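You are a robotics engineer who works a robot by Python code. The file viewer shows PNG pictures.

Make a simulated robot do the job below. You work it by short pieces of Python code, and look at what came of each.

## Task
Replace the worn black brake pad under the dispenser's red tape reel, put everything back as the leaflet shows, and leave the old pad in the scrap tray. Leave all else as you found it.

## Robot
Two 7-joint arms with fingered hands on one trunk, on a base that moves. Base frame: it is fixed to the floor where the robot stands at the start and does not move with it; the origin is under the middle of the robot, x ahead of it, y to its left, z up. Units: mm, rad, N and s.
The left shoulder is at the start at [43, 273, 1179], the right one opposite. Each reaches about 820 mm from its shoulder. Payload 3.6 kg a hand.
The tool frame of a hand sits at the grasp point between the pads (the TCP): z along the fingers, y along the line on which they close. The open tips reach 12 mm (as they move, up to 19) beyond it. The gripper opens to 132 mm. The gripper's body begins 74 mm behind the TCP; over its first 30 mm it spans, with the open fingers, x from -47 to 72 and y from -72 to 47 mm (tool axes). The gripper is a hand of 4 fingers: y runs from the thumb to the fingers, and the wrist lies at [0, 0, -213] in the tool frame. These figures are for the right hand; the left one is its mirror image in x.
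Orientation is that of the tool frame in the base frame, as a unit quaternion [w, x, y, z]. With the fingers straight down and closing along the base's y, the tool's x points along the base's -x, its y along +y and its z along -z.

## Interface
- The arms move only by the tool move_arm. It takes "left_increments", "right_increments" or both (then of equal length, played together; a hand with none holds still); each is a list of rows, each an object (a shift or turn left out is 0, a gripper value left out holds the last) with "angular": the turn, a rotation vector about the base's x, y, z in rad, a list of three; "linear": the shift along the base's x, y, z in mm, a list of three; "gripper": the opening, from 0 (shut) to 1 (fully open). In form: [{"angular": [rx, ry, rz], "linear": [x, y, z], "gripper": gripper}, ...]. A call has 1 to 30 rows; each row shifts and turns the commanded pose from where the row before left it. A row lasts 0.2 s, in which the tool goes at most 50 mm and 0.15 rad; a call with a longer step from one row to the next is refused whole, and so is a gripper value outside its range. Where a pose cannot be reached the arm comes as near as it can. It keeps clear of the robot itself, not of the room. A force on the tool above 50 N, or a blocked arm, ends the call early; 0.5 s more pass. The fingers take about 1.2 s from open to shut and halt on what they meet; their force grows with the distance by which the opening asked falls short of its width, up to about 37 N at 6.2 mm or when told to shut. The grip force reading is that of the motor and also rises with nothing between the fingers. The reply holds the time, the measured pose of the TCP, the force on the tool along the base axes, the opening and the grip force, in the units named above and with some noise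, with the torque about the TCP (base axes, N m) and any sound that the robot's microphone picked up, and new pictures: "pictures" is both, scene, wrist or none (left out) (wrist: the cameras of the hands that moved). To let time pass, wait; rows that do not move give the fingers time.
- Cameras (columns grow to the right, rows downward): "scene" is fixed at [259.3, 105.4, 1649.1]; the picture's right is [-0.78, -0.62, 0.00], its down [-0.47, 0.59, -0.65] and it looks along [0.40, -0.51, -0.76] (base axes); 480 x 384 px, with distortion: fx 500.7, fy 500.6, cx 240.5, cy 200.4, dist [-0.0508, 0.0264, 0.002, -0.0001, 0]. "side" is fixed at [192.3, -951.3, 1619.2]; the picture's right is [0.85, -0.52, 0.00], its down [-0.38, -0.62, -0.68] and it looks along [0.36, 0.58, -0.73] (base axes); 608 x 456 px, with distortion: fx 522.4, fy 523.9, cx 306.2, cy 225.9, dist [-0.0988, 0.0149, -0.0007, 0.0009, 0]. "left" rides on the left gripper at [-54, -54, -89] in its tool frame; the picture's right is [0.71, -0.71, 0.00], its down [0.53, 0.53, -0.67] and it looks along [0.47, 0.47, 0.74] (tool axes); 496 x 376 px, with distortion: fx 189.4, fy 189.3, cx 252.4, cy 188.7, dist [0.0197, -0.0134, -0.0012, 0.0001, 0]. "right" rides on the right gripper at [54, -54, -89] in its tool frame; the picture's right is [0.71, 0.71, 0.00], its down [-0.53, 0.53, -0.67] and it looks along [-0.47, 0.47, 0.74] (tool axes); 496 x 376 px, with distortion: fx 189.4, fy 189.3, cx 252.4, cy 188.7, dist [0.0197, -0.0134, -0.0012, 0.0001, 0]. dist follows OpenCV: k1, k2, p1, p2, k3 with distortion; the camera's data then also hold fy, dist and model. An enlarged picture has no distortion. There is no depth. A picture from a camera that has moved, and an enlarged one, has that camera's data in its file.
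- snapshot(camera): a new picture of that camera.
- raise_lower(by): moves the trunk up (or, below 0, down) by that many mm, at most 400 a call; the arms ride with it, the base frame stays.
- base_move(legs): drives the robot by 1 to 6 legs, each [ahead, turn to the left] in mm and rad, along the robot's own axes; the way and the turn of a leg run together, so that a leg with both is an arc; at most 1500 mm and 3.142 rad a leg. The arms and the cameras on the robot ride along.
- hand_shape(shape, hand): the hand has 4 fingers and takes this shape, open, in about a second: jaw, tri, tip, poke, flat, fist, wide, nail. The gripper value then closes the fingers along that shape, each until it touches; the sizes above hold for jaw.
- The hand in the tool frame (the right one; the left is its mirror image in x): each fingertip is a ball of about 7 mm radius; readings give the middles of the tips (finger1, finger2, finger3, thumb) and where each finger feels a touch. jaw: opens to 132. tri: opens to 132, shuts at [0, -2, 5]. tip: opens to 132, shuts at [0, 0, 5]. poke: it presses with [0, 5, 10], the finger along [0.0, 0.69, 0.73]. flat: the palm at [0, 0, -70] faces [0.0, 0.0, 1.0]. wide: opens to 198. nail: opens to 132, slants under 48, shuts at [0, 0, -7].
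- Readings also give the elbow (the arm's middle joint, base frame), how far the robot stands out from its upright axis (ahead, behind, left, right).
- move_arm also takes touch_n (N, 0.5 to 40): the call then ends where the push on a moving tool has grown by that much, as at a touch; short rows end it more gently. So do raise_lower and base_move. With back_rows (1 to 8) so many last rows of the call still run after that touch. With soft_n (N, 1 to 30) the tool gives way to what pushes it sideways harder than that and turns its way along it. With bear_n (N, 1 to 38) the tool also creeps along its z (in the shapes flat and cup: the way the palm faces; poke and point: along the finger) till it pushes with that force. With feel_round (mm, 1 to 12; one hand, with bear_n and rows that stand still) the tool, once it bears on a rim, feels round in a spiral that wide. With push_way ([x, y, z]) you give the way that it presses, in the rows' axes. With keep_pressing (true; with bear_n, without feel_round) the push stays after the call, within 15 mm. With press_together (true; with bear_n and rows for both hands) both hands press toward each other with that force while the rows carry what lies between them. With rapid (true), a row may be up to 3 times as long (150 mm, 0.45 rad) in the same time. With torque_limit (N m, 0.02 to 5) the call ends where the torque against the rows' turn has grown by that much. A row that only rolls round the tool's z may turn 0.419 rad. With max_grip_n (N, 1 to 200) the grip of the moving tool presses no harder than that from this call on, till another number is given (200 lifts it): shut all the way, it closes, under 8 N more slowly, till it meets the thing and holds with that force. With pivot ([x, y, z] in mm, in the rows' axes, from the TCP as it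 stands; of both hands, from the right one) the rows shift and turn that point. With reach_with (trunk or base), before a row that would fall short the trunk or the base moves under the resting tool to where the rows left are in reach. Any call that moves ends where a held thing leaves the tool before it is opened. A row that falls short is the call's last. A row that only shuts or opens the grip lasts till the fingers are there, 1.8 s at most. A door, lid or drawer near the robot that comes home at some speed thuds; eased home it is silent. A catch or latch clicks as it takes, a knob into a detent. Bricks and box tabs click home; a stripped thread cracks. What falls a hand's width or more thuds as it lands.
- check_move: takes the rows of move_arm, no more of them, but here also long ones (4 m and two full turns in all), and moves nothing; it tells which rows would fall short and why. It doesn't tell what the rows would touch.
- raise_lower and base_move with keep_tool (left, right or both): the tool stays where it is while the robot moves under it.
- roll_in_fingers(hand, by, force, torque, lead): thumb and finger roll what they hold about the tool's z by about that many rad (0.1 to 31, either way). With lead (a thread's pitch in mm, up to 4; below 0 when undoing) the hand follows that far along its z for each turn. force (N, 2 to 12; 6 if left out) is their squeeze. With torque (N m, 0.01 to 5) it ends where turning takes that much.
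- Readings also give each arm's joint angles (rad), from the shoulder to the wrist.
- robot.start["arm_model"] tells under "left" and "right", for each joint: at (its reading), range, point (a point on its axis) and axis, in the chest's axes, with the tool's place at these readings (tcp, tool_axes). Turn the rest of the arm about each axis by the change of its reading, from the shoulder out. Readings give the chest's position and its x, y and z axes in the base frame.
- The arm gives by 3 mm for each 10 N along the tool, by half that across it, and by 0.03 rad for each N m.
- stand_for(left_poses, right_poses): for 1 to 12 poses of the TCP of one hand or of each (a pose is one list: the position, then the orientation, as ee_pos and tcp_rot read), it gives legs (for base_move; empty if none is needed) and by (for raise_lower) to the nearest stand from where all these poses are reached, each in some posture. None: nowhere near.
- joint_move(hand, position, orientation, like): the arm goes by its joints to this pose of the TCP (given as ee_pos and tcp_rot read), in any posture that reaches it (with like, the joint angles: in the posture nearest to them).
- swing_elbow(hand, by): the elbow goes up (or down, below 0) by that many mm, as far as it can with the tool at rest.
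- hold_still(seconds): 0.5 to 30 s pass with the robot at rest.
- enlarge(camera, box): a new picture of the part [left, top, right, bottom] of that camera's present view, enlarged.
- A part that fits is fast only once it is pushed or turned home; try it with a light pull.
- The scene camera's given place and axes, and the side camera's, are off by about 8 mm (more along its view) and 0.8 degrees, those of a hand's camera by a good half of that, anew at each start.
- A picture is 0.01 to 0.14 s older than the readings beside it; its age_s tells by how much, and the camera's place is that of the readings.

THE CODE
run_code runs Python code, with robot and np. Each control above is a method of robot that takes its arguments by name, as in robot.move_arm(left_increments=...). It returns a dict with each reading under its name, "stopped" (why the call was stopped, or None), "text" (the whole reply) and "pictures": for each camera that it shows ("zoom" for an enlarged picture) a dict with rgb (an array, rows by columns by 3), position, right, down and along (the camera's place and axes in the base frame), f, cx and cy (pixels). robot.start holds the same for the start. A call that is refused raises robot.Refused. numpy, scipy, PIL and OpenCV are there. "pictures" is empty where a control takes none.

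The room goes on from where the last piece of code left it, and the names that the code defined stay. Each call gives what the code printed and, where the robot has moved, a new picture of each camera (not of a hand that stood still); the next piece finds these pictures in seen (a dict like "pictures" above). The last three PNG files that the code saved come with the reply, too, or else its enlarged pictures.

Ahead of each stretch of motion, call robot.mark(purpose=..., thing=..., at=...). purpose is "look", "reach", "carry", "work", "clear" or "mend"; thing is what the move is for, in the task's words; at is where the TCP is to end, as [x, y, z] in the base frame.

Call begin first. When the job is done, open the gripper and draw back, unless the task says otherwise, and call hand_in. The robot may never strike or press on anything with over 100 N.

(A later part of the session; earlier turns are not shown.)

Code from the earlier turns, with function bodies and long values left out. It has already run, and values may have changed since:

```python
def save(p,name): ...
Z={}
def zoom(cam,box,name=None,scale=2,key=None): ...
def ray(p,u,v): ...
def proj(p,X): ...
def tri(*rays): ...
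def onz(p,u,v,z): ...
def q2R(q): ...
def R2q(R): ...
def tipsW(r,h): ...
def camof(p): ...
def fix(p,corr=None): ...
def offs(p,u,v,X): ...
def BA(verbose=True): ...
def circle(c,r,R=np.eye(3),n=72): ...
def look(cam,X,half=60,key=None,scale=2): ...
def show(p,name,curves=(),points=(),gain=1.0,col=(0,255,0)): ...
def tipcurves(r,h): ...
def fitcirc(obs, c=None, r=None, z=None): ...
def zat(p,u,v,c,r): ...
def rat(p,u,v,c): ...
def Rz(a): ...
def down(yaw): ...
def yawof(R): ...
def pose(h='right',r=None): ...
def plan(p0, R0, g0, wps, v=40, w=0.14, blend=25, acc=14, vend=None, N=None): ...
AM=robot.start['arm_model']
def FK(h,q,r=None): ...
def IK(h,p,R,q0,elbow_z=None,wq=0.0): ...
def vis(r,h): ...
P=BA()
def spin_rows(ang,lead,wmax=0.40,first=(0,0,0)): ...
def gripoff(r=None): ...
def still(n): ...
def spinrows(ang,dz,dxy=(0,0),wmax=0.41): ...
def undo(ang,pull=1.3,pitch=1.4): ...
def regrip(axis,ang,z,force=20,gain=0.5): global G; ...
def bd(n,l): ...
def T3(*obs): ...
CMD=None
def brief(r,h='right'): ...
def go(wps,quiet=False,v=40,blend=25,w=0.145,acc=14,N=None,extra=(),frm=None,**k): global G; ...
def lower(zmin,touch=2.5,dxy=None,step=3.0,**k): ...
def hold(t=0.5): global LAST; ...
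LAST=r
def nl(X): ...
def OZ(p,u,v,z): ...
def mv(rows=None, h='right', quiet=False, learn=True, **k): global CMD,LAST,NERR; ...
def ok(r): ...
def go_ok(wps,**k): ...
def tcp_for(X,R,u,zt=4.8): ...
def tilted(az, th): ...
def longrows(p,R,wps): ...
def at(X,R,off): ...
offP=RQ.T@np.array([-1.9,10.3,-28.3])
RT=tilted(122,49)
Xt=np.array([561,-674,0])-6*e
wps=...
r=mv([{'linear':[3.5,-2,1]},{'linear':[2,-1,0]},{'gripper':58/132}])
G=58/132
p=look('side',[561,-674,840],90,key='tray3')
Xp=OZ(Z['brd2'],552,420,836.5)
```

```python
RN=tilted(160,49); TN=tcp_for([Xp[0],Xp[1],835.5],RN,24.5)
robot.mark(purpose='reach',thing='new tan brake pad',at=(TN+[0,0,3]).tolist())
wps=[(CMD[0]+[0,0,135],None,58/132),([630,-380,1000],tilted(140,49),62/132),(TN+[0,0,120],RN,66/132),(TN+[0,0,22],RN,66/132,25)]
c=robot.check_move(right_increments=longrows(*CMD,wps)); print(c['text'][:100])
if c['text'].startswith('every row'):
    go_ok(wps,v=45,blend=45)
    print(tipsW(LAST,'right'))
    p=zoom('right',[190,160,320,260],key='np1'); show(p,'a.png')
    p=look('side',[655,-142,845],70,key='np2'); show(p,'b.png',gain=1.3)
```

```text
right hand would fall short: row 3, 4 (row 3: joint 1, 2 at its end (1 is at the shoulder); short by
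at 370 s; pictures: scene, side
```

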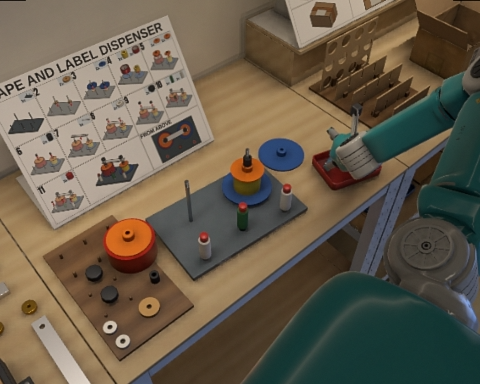

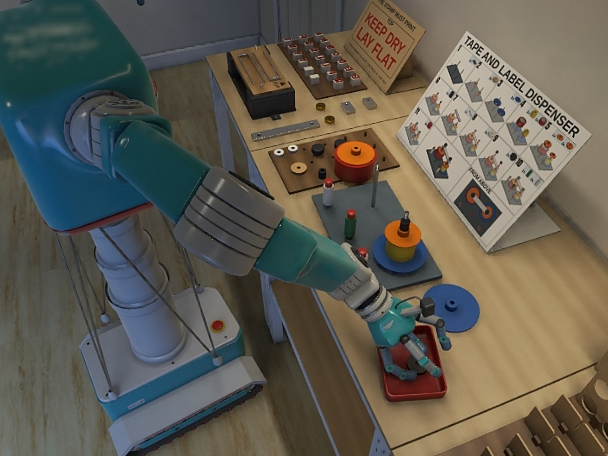

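```python
print([np.round(x,2).tolist() for x in AM['right']['range']])
for az in [140,150,160]:
  for mid,azm in [([650,-400,1000],122),([665,-400,1010],115),([650,-400,1000],135),([630,-380,1000],120)]:
    R=tilted(az,49); T=tcp_for([Xp[0],Xp[1],835.5],R,24.5)
    wps=[(CMD[0]+[0,0,125],None,58/132),(mid,tilted(azm,49),62/132),(T+[0,0,120],R,66/132),(T+[0,0,22],R,66/132,25)]
    rows=plan(*CMD,G,wps,v=45,blend=45,w=0.145,acc=14)
    c=robot.check_move(right_increments=rows[:30]); print(az,mid,azm,len(rows),c['text'][:130].split('\n')[0])
print([k for k in c.keys()])
```

```text
[[-1.15, 2.97], [-0.4, 2.57], [-2.57, 2.57], [0.03, 2.51], [-2.86, 2.86], [-2.01, 2.01], [-3.0, 3.0]]
140 [650, -400, 1000] 122 21 every row is in reach
140 [665, -400, 1010] 115 21 every row is in reach
140 [650, -400, 1000] 135 21 every row is in reach
140 [630, -380, 1000] 120 21 every row is in reach
150 [650, -400, 1000] 122 21 every row is in reach
150 [665, -400, 1010] 115 21 every row is in reach
150 [650, -400, 1000] 135 21 every row is in reach
150 [630, -380, 1000] 120 21 every row is in reach
160 [650, -400, 1000] 122 21 every row is in reach
160 [665, -400, 1010] 115 21 every row is in reach
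160 [650, -400, 1000] 135 21 every row is in reach
160 [630, -380, 1000] 120 21 every row is in reach
['stopped', 'text', 'every row is in reach', 'right fingertips at the last pose, as now bent (base frame)', 'pictures']
at 370 s; pictures: scene, side
```

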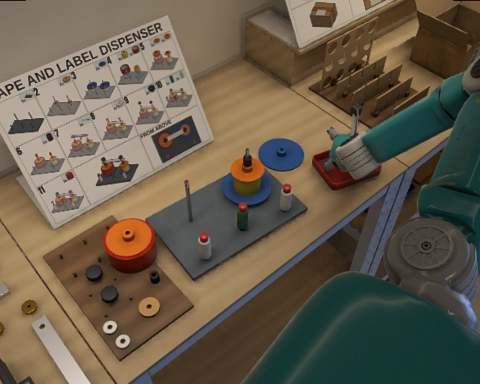

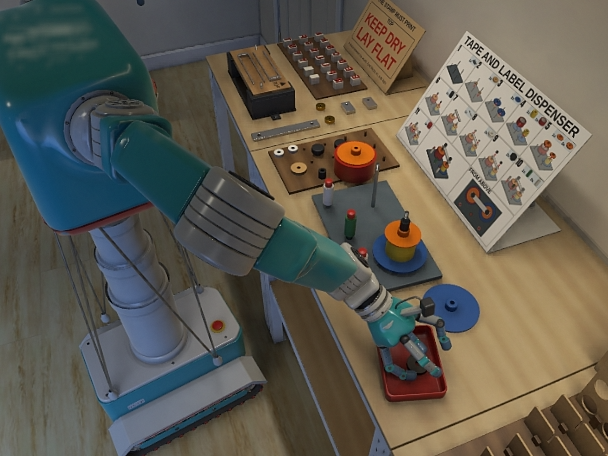

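```python
RN=tilted(145,49); TN=tcp_for([Xp[0],Xp[1],835.5],RN,24.5)
robot.mark(purpose='reach',thing='new tan brake pad',at=(TN+[0,0,3]).tolist())
wps=[(CMD[0]+[0,0,125],None,58/132),([650,-400,1000],tilted(120,49),62/132),(TN+[0,0,120],RN,66/132),(TN+[0,0,22],RN,66/132,25)]
go_ok(wps,v=45,blend=45)
print(tipsW(LAST,'right'))
p=zoom('right',[190,160,320,260],key='np1'); show(p,'a.png')
p=look('side',[655,-142,845],70,key='np2'); show(p,'b.png',gain=1.3)
```

```text
t 374.4 | pos [ 662.5 -150.8  878.5] err [-1.76 -1.27 -0.43] yaw 1.536 z [0.616, -0.438, -0.655] F [1.2, -0.1, -0.6] Fm None T [-0.03, 0.03, 0.01] gap 64.8 gf 0.1
   j [1.705, 0.45, -1.916, 2.037, -2.171, 1.705, 1.887] tips [[39.2, 0.2, 5.6], [0.0, 38.3, 5.4], [-39.3, 0.6, 5.0], [-0.2, -39.5, 4.7]] touch None
[[ 664.65 -186.38  895.75]
 [ 635.67 -165.08  854.57]
 [ 666.26 -120.02  853.83]
 [ 696.5  -140.4   896.34]]
at 374 s; pictures: scene, right, side, a.png, b.png
```

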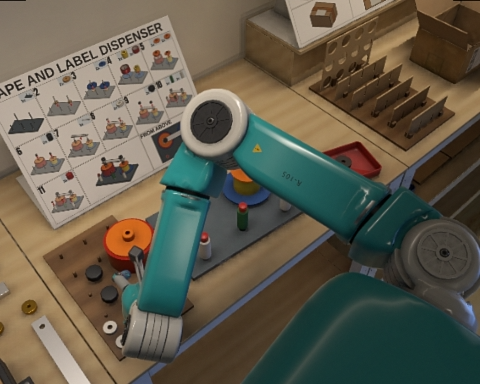

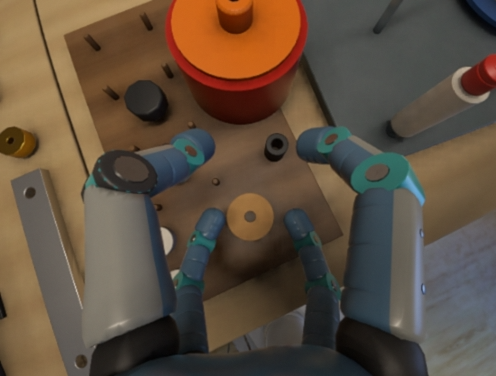

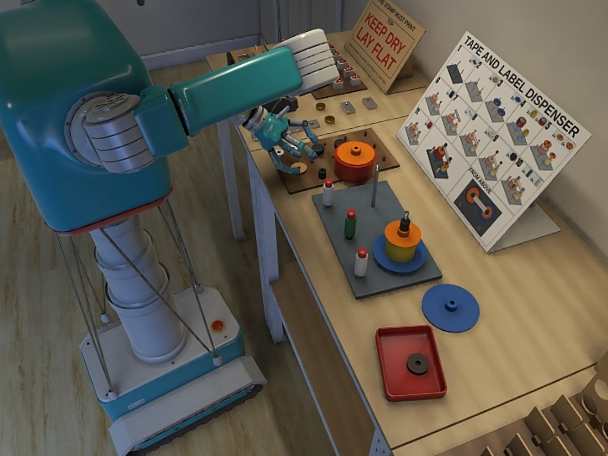

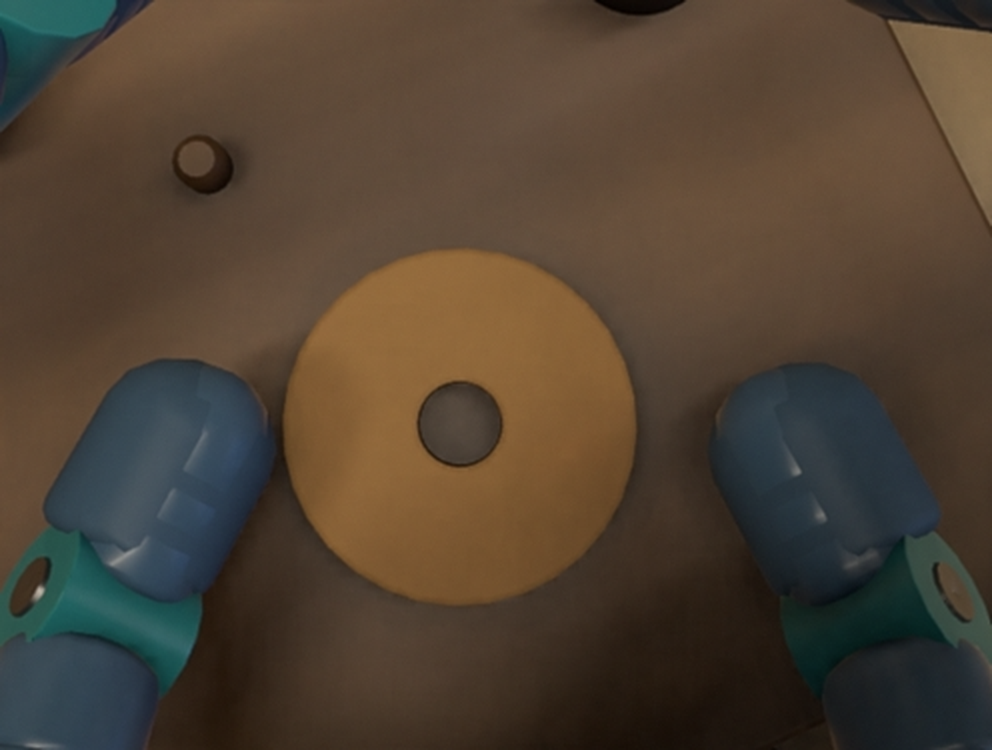

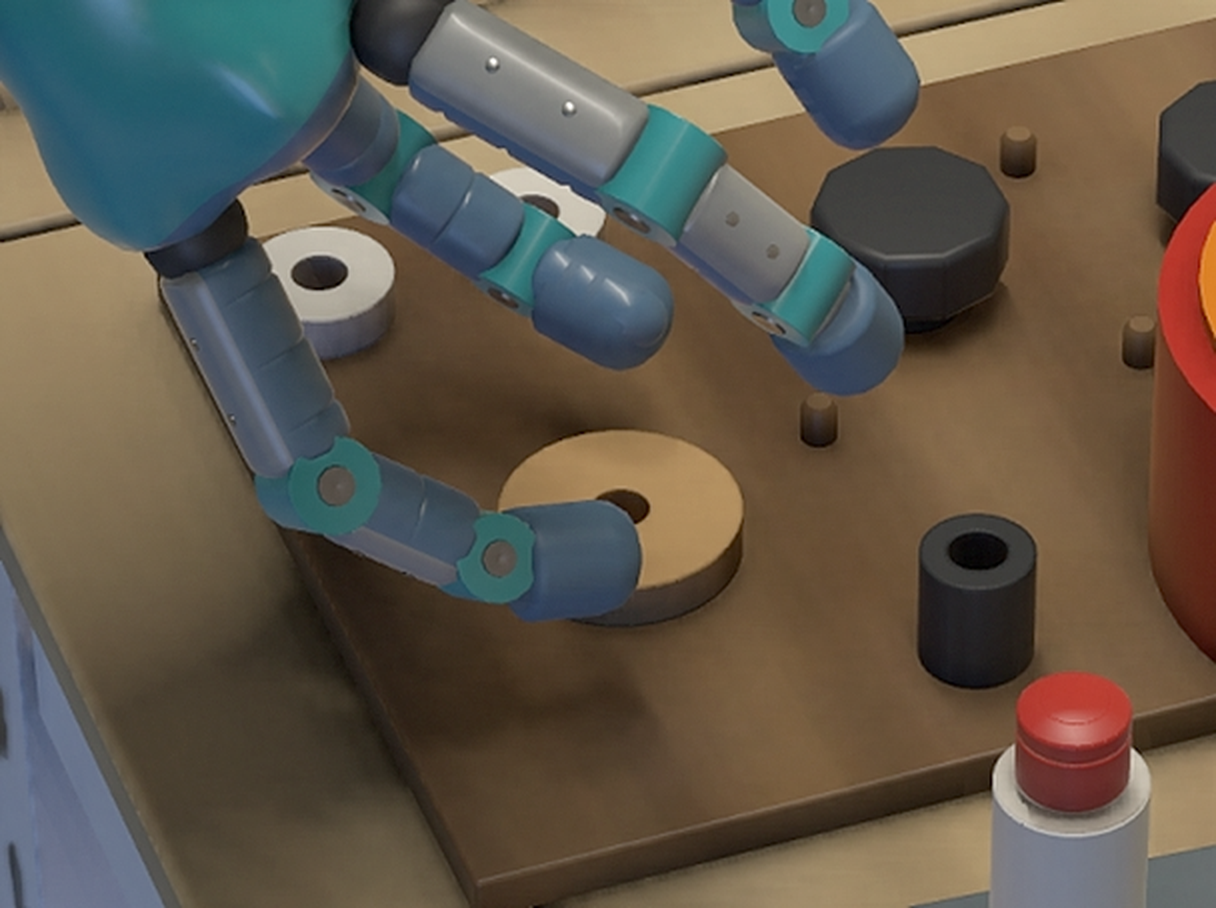

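```python
rows=[{'linear':[1.3,1.0,-3],'gripper':72/132},{'linear':[1.2,0.9,-3]}]+[{'linear':[0,0,-2.5]}]*7
r=mv(rows,touch_n=2.0); G=72/132
print(tipsW(r,'right'))
p=zoom('right',[190,160,320,260],key='np1'); show(p,'a.png')
p=look('side',[655,-142,845],70,key='np2'); show(p,'b.png',gain=1.3)
```

```text
t 376.6 | pos [ 665.7 -147.9  861.5] err [0. 0. 0.] yaw 1.536 z [0.616, -0.438, -0.655] F [0.1, 0.8, 0.1] Fm None T [0.01, 0.01, 0.01] gap 71.2 gf 0.1
   j [1.67, 0.419, -1.934, 1.986, -2.201, 1.689, 1.885] tips [[42.3, -0.2, 4.4], [0.2, 42.2, 4.8], [-41.7, -0.8, 4.9], [0.2, -43.5, 4.4]] touch [None, [-4.0, 43.0, 12.6], [-43.1, 4.1, 13.2], None]
   STOP stopped in row 9 (right hand): the force on the tool changed by as much as was asked; the commanded pose now lies on the row's line, as far along as the tool got
[[ 667.33 -185.45  881.41]
 [ 635.43 -163.3   836.  ]
 [ 670.57 -114.62  836.35]
 [ 702.65 -136.46  881.88]]
at 377 s; pictures: scene, right, side, a.png, b.png
```

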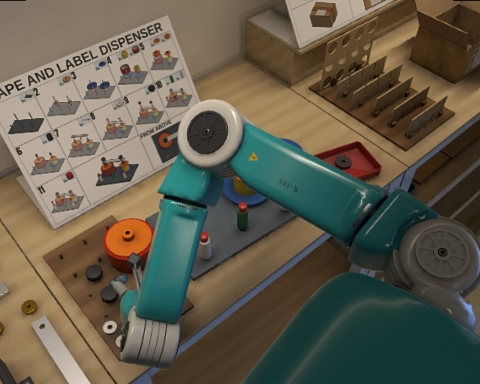

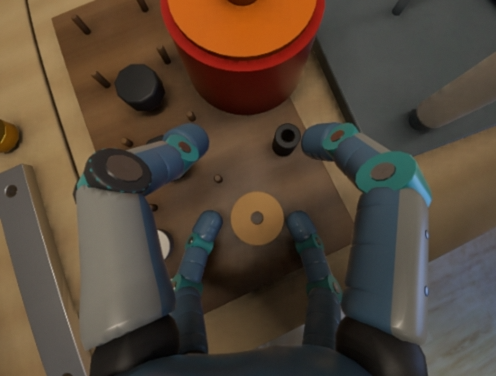

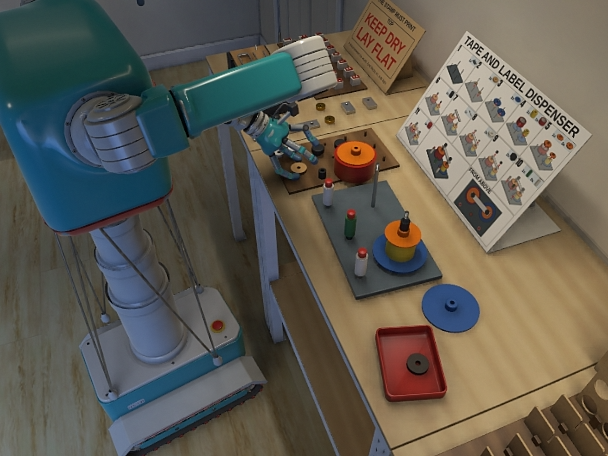

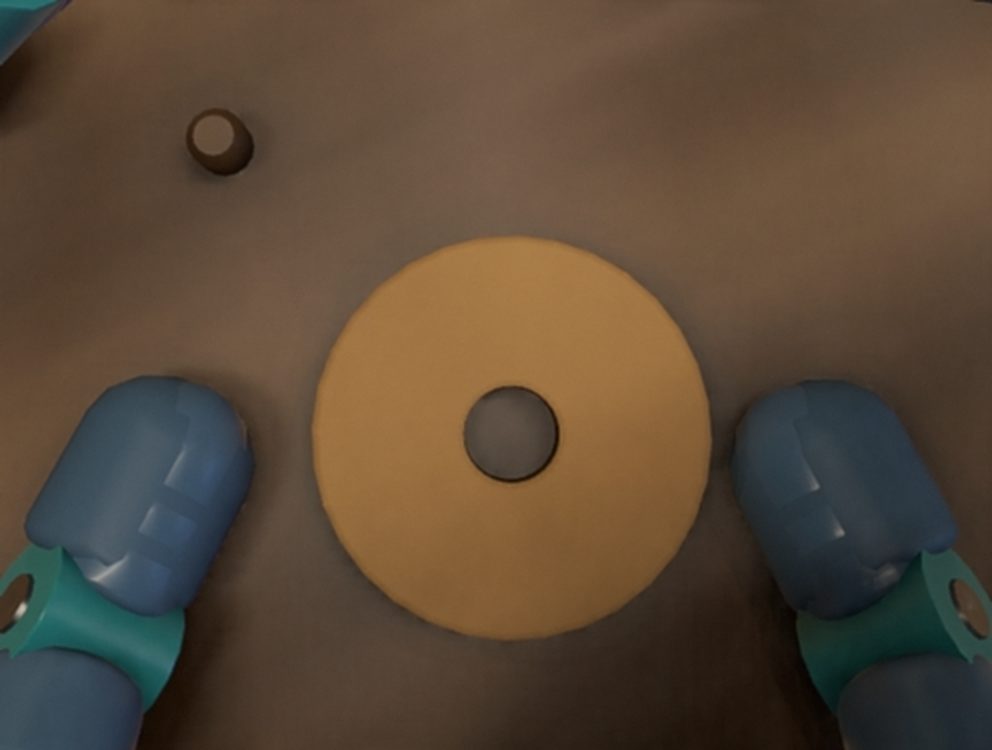

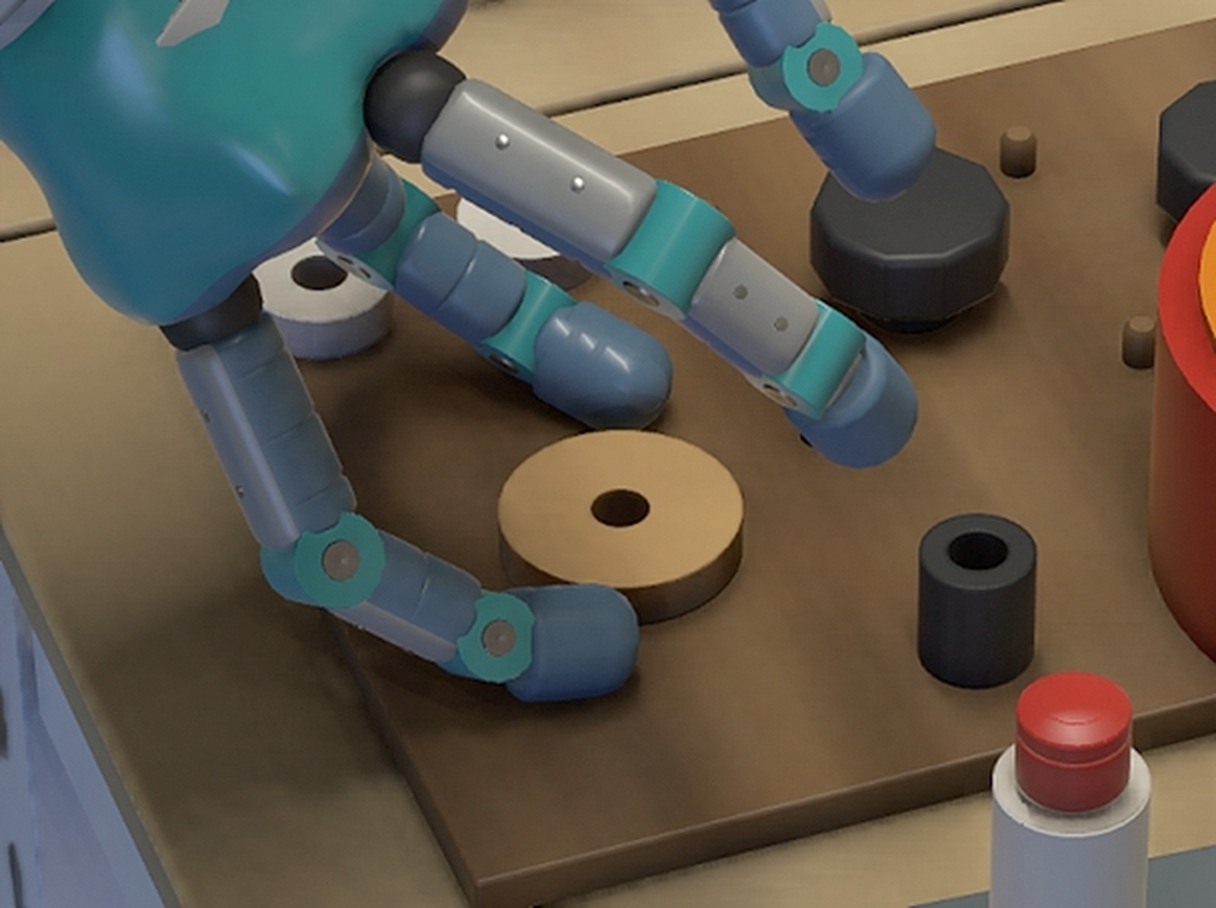

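```python
r=mv([{'linear':[-0.6,-0.9,0],'gripper':64/132},{'linear':[0,0,-1.5],'gripper':57/132},{'linear':[0,0,-2.0]},{}],max_grip_n=9)
r=mv([{},{},{'gripper':0.0},{}],max_grip_n=9,bear_n=3,push_way=[0,0,-1]); G=0.0
print(tipsW(r,'right'))
p=zoom('right',[213,185,293,245],'a.png',key='newpad_hand')
p=look('side',[655,-142,845],70,key='np2'); show(p,'b.png',gain=1.3)
```

```text
t 377.9 | pos [ 667.4 -148.5  861.2] err [2.3 0.3 3.2] yaw 1.533 z [0.619, -0.441, -0.65] F [2.1, 0.3, 5.8] Fm None T [-0.07, 0.11, -0.02] gap 55.6 gf 0.1
   j [1.667, 0.417, -1.937, 1.983, -2.206, 1.689, 1.885] tips [[35.7, 0.3, 4.9], [-0.2, 28.9, 4.4], [-35.9, -0.7, 5.0], [-0.1, -35.2, 5.6]] touch [None, [-3.9, 31.1, 8.6], None, None]
t 381.7 | pos [ 665.4 -148.5  858.8] err [0. 0. 0.] yaw 1.536 z [0.616, -0.438, -0.655] F [-0.4, -0.3, 0.5] Fm [0.01, -0.01, 1.06] T [-0.02, -0.03, 0.01] gap 1.6 gf 9.3
   j [1.665, 0.419, -1.937, 1.986, -2.206, 1.688, 1.887] tips [[6.3, -0.4, 6.2], [-0.1, 13.9, 4.1], [-7.5, 0.2, 4.0], [0.2, -5.5, 5.1]] touch [None, [-2.3, 10.8, 4.0], [-5.2, 2.5, 4.9], None]
[[ 669.35 -156.4   858.33]
 [ 656.99 -154.54  848.66]
 [ 667.93 -143.99  852.05]
 [ 672.87 -149.19  858.49]]
at 382 s; pictures: scene, right, side, a.png, b.png
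```

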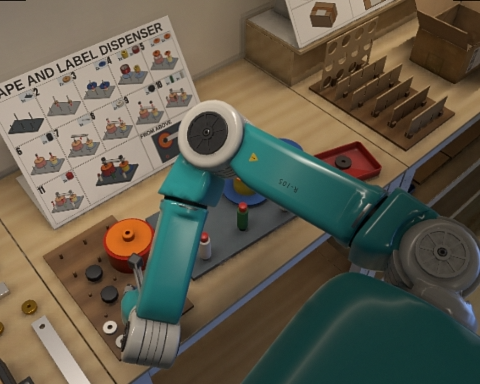

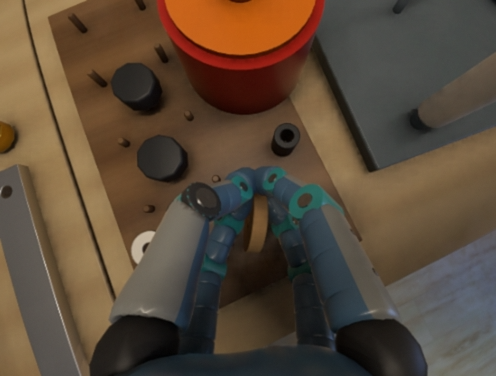

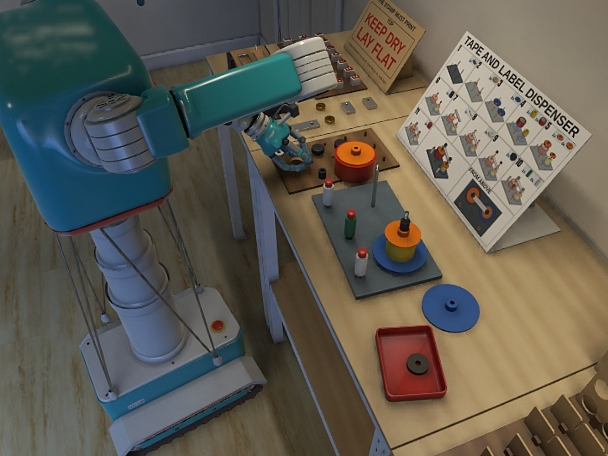

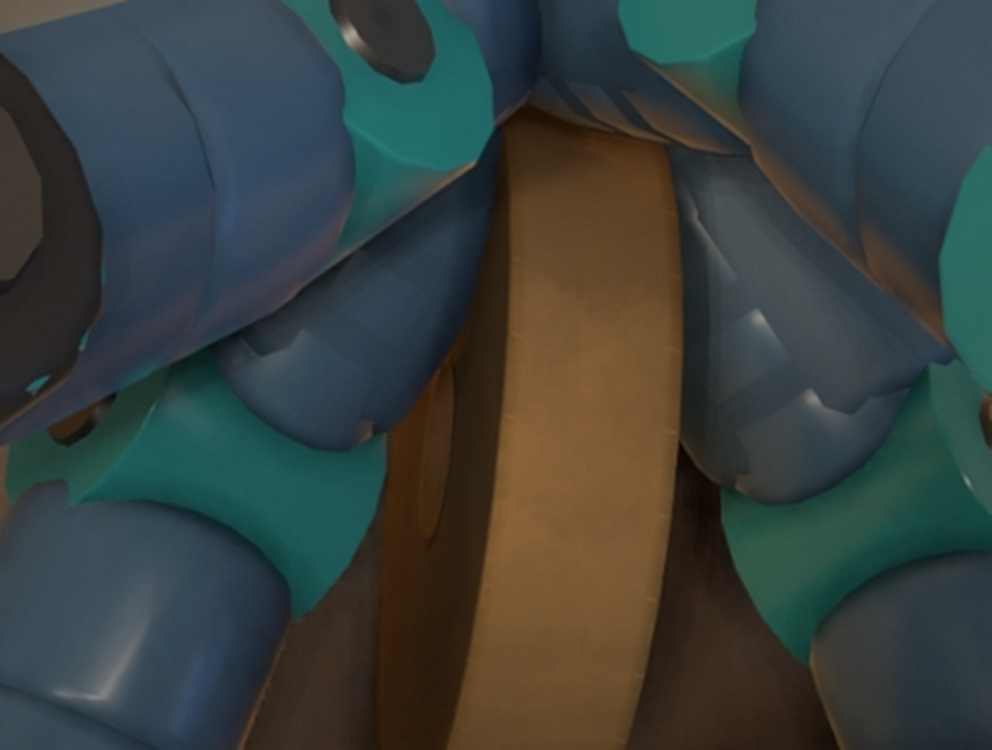

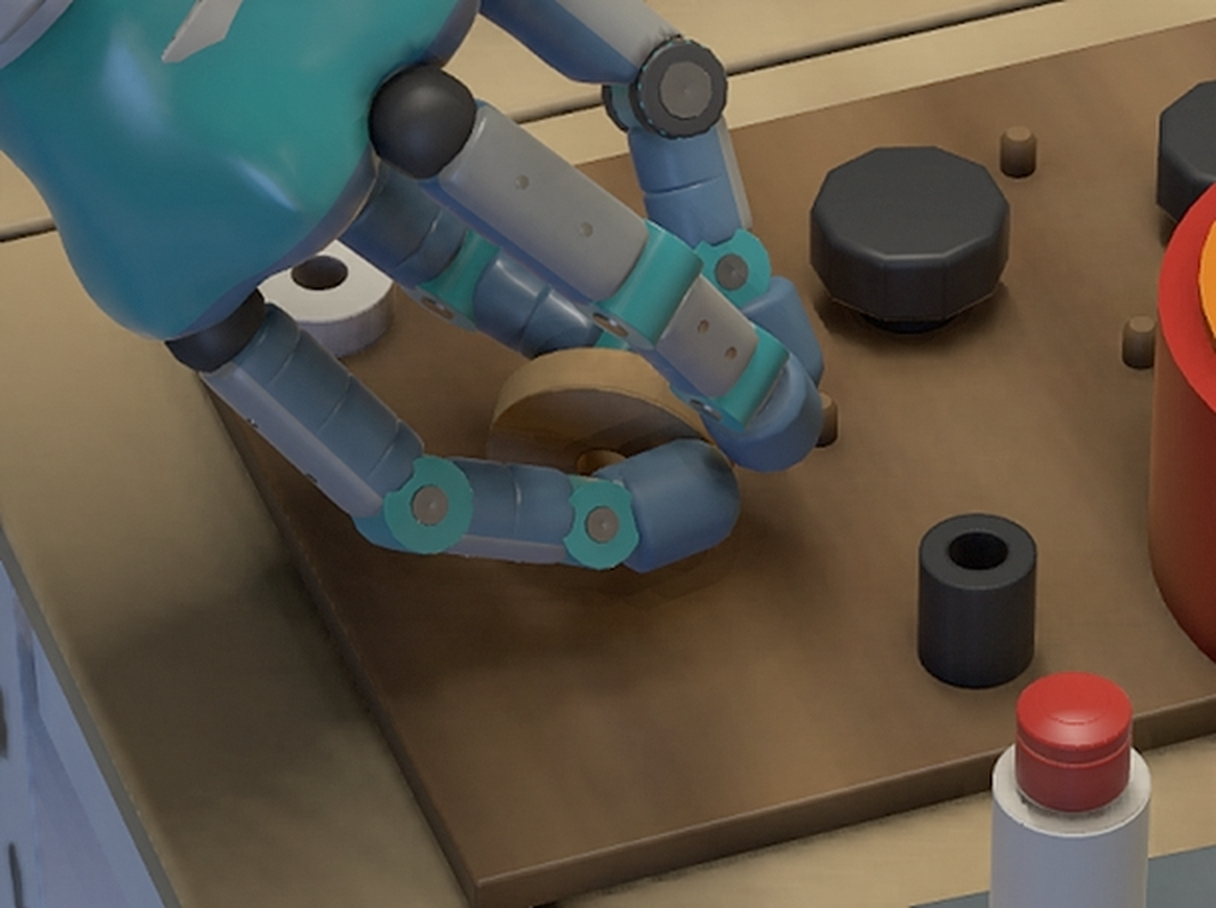

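```python
print({k:np.round(P[k],1).tolist() for k in ['board_c1','board_c2','board_c3','peg_s1','peg_s2','peg_s3','peg_s4']})
p=zoom('right',[205,180,305,275],key='np3'); show(p,'a.png',gain=1.6)
p=look('side',[658,-146,848],35,key='np2'); show(p,'b.png',gain=1.8)
```

```text
{'board_c1': [901.4, -92.1, 827.6], 'board_c2': [872.1, -248.4, 827.9], 'board_c3': [627.1, -41.6, 828.2], 'peg_s1': [705.1, -82.7, 834.9], 'peg_s2': [695.5, -134.6, 835.0], 'peg_s3': [759.2, -92.7, 835.3], 'peg_s4': [749.5, -144.6, 835.2]}
at 382 s; pictures: a.png, b.png
```

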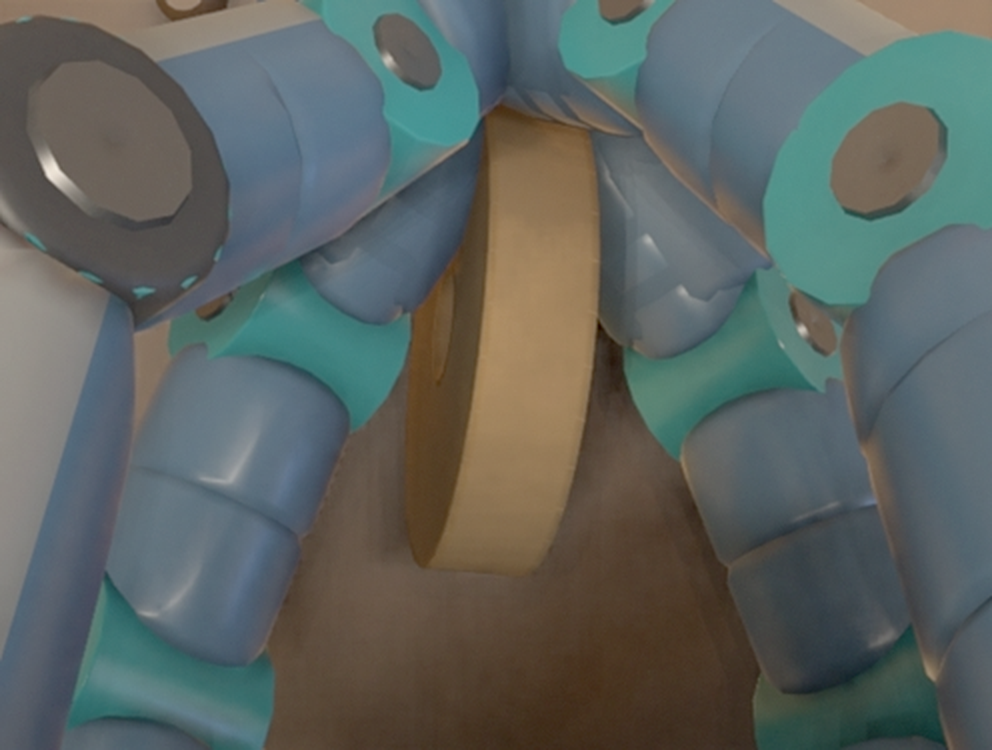

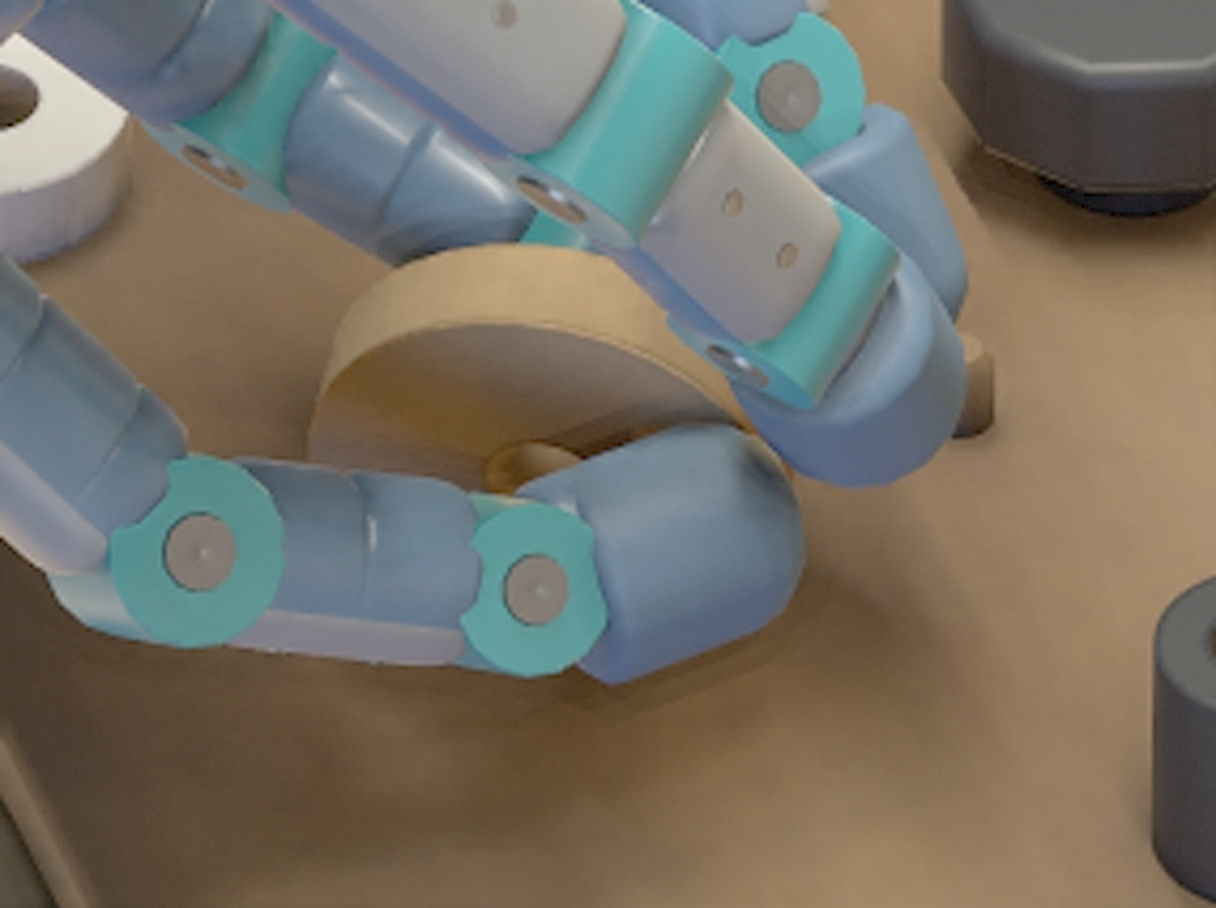

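```python
sdir=np.array([np.cos(np.radians(235)),np.sin(np.radians(235)),0])
robot.mark(purpose='mend',thing='new tan brake pad',at=(CMD[0]+16*sdir+[0,0,12.5]).tolist())
sch=[(14,1.5,0),(20,2.5,0),(27,3,0),(36,2,0),(48,1,0.3),(60,0,2),(72,0,3.2),(84,2,3.2),(98,3,3.8),(100,1,0.5)]
rows=[{'linear':(s*sdir+[0,0,dz]).tolist(),'gripper':o/132} for o,s,dz in sch]+[{},{}]
r=mv(rows); G=100/132
p=zoom('right',[190,160,340,270],key='np3'); show(p,'a.png',gain=1.3)
p=look('side',[650,-150,845],70,key='np2'); show(p,'b.png',gain=1.3)
```

```text
t 384.5 | pos [ 657.9 -159.9  871.9] err [0.84 0.85 0.05] yaw 1.536 z [0.616, -0.438, -0.655] F [-0.1, -0.8, 0.7] Fm [0.34, -0.07, 0.1] T [0.02, 0.01, 0.03] gap 98.3 gf 0.0
   j [1.684, 0.464, -1.93, 2.061, -2.199, 1.71, 1.906] tips [[56.8, -0.6, 4.5], [0.7, 56.0, 4.5], [-57.3, -0.6, 5.9], [-0.4, -55.4, 5.2]] touch None
at 384 s; pictures: scene, right, side, a.png, b.png
```

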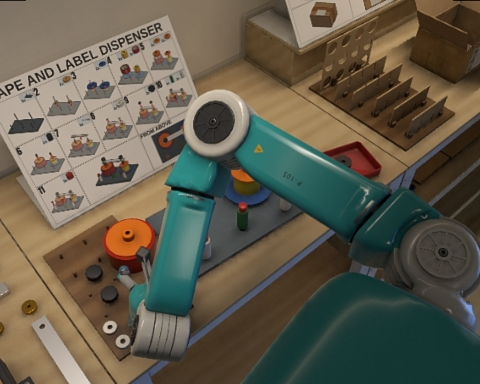

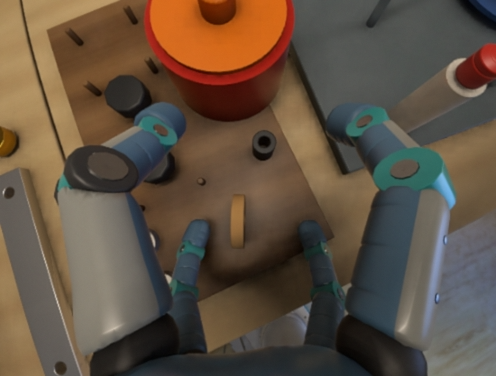

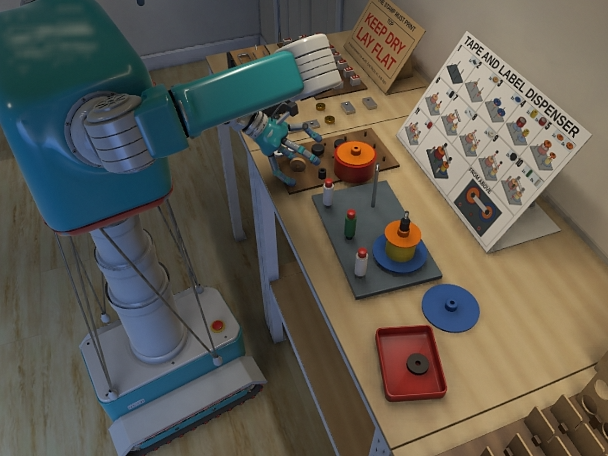

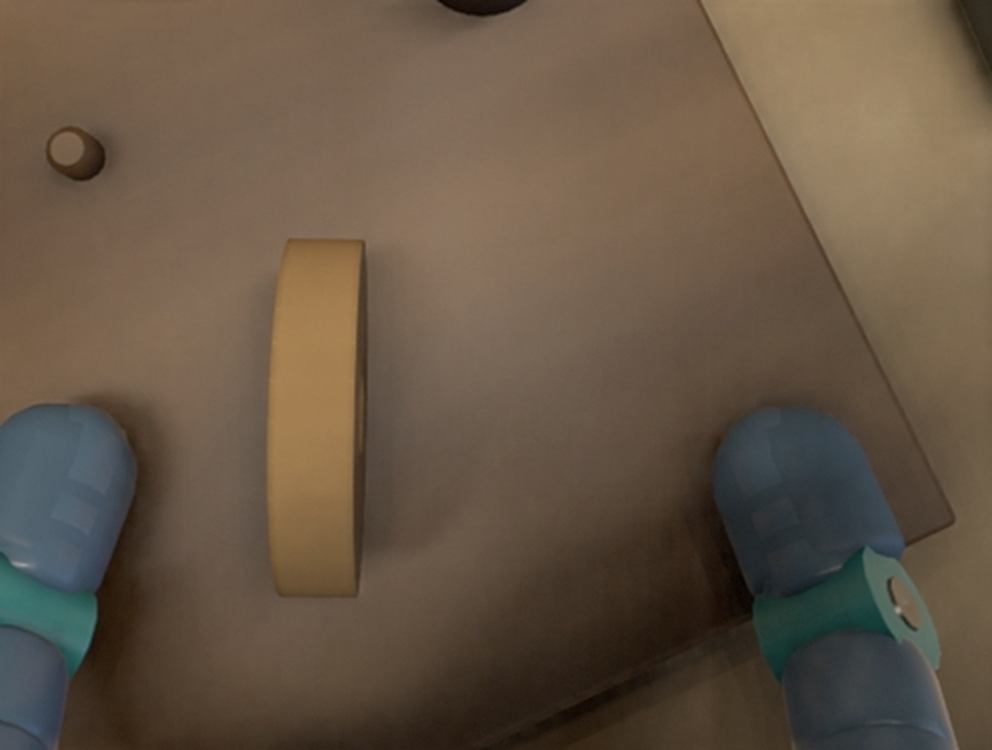

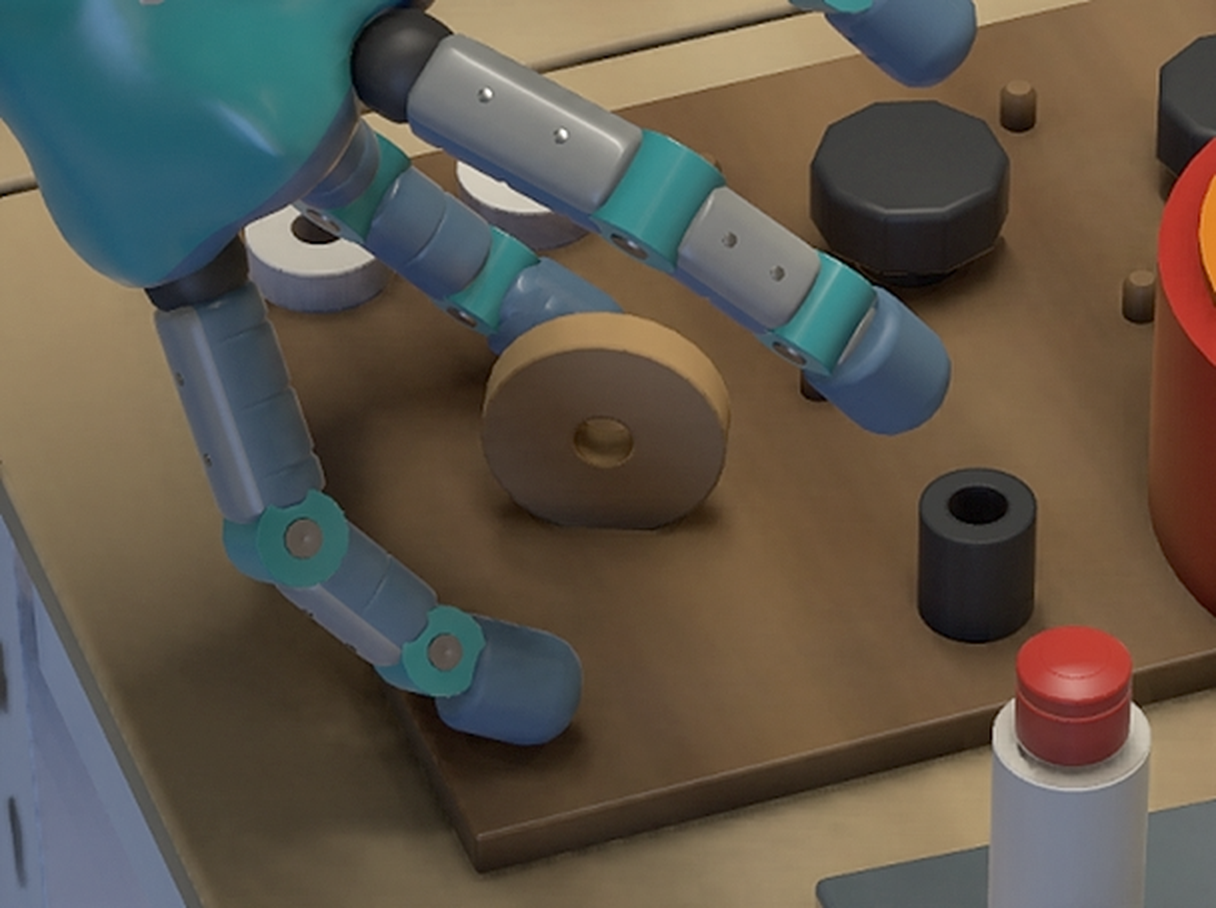

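```python
eN=np.array([np.cos(np.radians(145)),np.sin(np.radians(145)),0])
p0=CMD[0].copy()
W1_=p0+7*sdir-5*eN+[0,0,18]; W2_=W1_+21*sdir+[0,0,1]
robot.mark(purpose='mend',thing='new tan brake pad',at=W2_.tolist())
r=go([(W1_,None,None,8),(W2_,None,None,4)],blend=5,extra=[{},{}],touch_n=5)
p=zoom('right',[170,160,340,280],key='np3'); show(p,'a.png',gain=1.3)
p=look('side',[650,-150,845],70,key='np2'); show(p,'b.png',gain=1.3)
```

```text
t 386.8 | pos [ 646.4 -186.6  890.5] err [ 0.87 -0.03 -0.23] yaw 1.536 z [0.616, -0.438, -0.655] F [-0.6, 0.0, 0.1] Fm [-0.01, 0.17, 0.32] T [0.01, 0.03, -0.02] gap 98.6 gf 0.0
   j [1.712, 0.559, -1.934, 2.187, -2.203, 1.733, 1.923] tips [[56.8, -0.6, 4.5], [0.7, 56.0, 4.5], [-57.3, -0.6, 5.9], [-0.4, -55.4, 5.2]] touch None
at 387 s; pictures: scene, right, side, a.png, b.png
```

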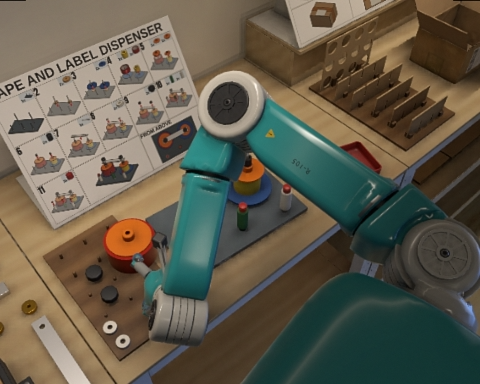

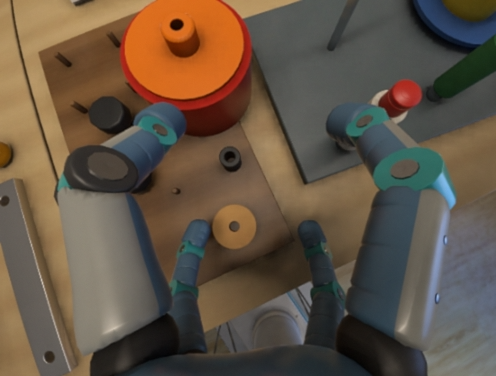

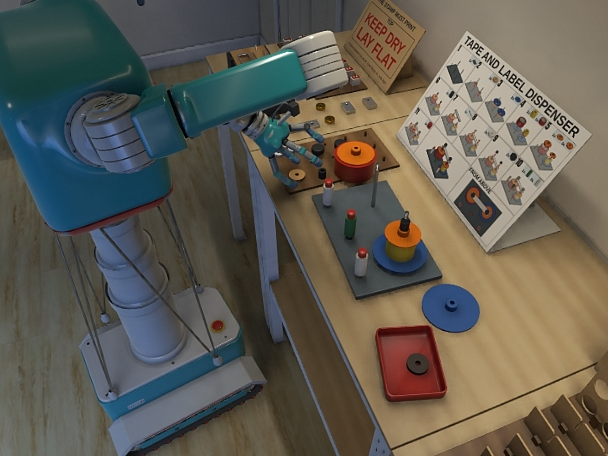

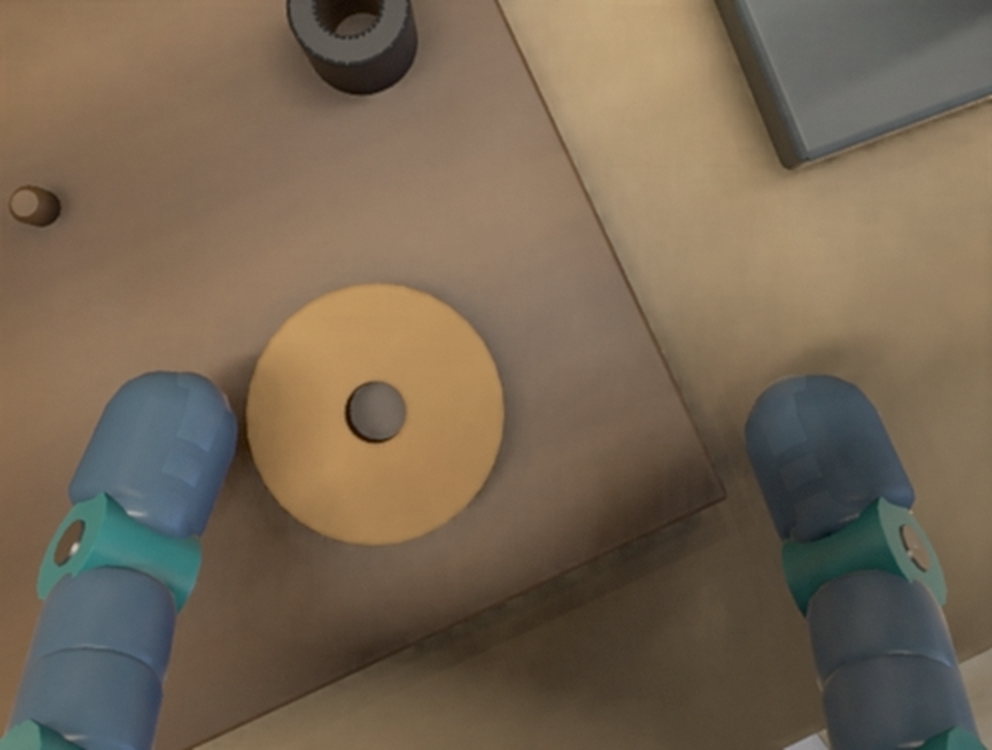

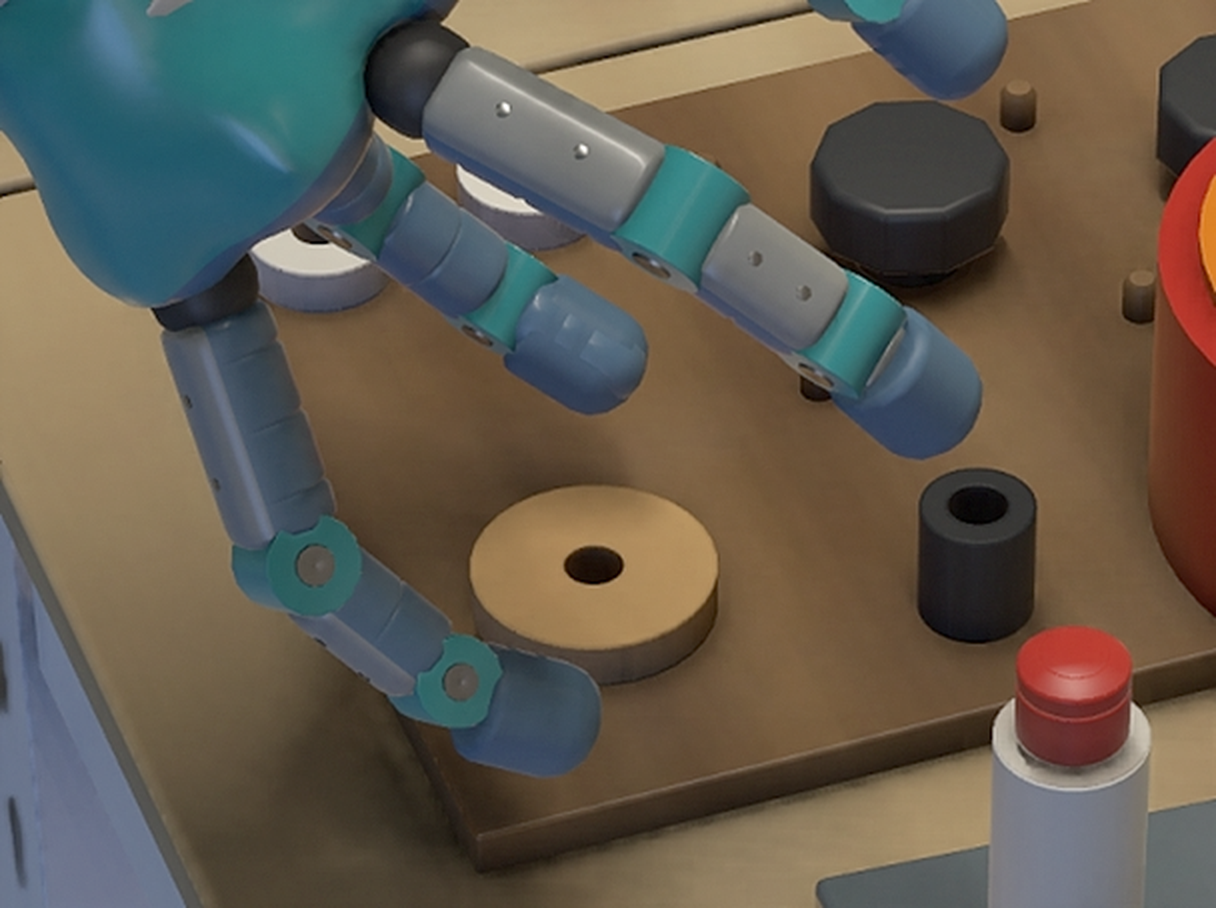

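```python
Xp=OZ(Z['np2'],593,565,836.5); print(Xp)
RD=down(1.70)
robot.mark(purpose='reach',thing='new tan brake pad',at=[Xp[0],Xp[1],840])
wps=[([Xp[0]+2,Xp[1]-3,885],RD,58/132),([Xp[0],Xp[1],853],RD,56/132,15)]
rows=plan(*CMD,G,wps,v=30,blend=12,w=0.145,acc=14)
c=robot.check_move(right_increments=rows[:30]); print(len(rows),c['text'][:130].split('\n')[0])
if c['text'].startswith('every row'):
    go_ok(wps,v=30,blend=12)
    p=look('side',[Xp[0],Xp[1],845],60,key='np2'); show(p,'a.png',gain=1.3,points=list(tipsW(LAST,'right')))
    p=look('scene',[Xp[0],Xp[1],845],60,key='np3'); show(p,'b.png',gain=1.3,points=list(tipsW(LAST,'right')))
```

```text
[ 639.09 -161.05  836.5 ]
10 every row is in reach
t 389.3 | pos [ 638.5 -162.1  853.3] err [-0.44 -0.79  0.22] yaw -0.000 z [0.005, 0.006, -1.0] F [0.5, 0.2, -0.6] Fm None T [0.03, 0.01, -0.01] gap 54.8 gf 0.1
   j [1.536, 0.869, -1.674, 1.934, -1.616, 1.161, 1.243] tips [[33.5, 0.3, 5.1], [-0.7, 34.3, 5.0], [-34.9, 0.0, 4.8], [0.2, -34.4, 5.5]] touch None
at 389 s; pictures: scene, right, side, a.png, b.png
```

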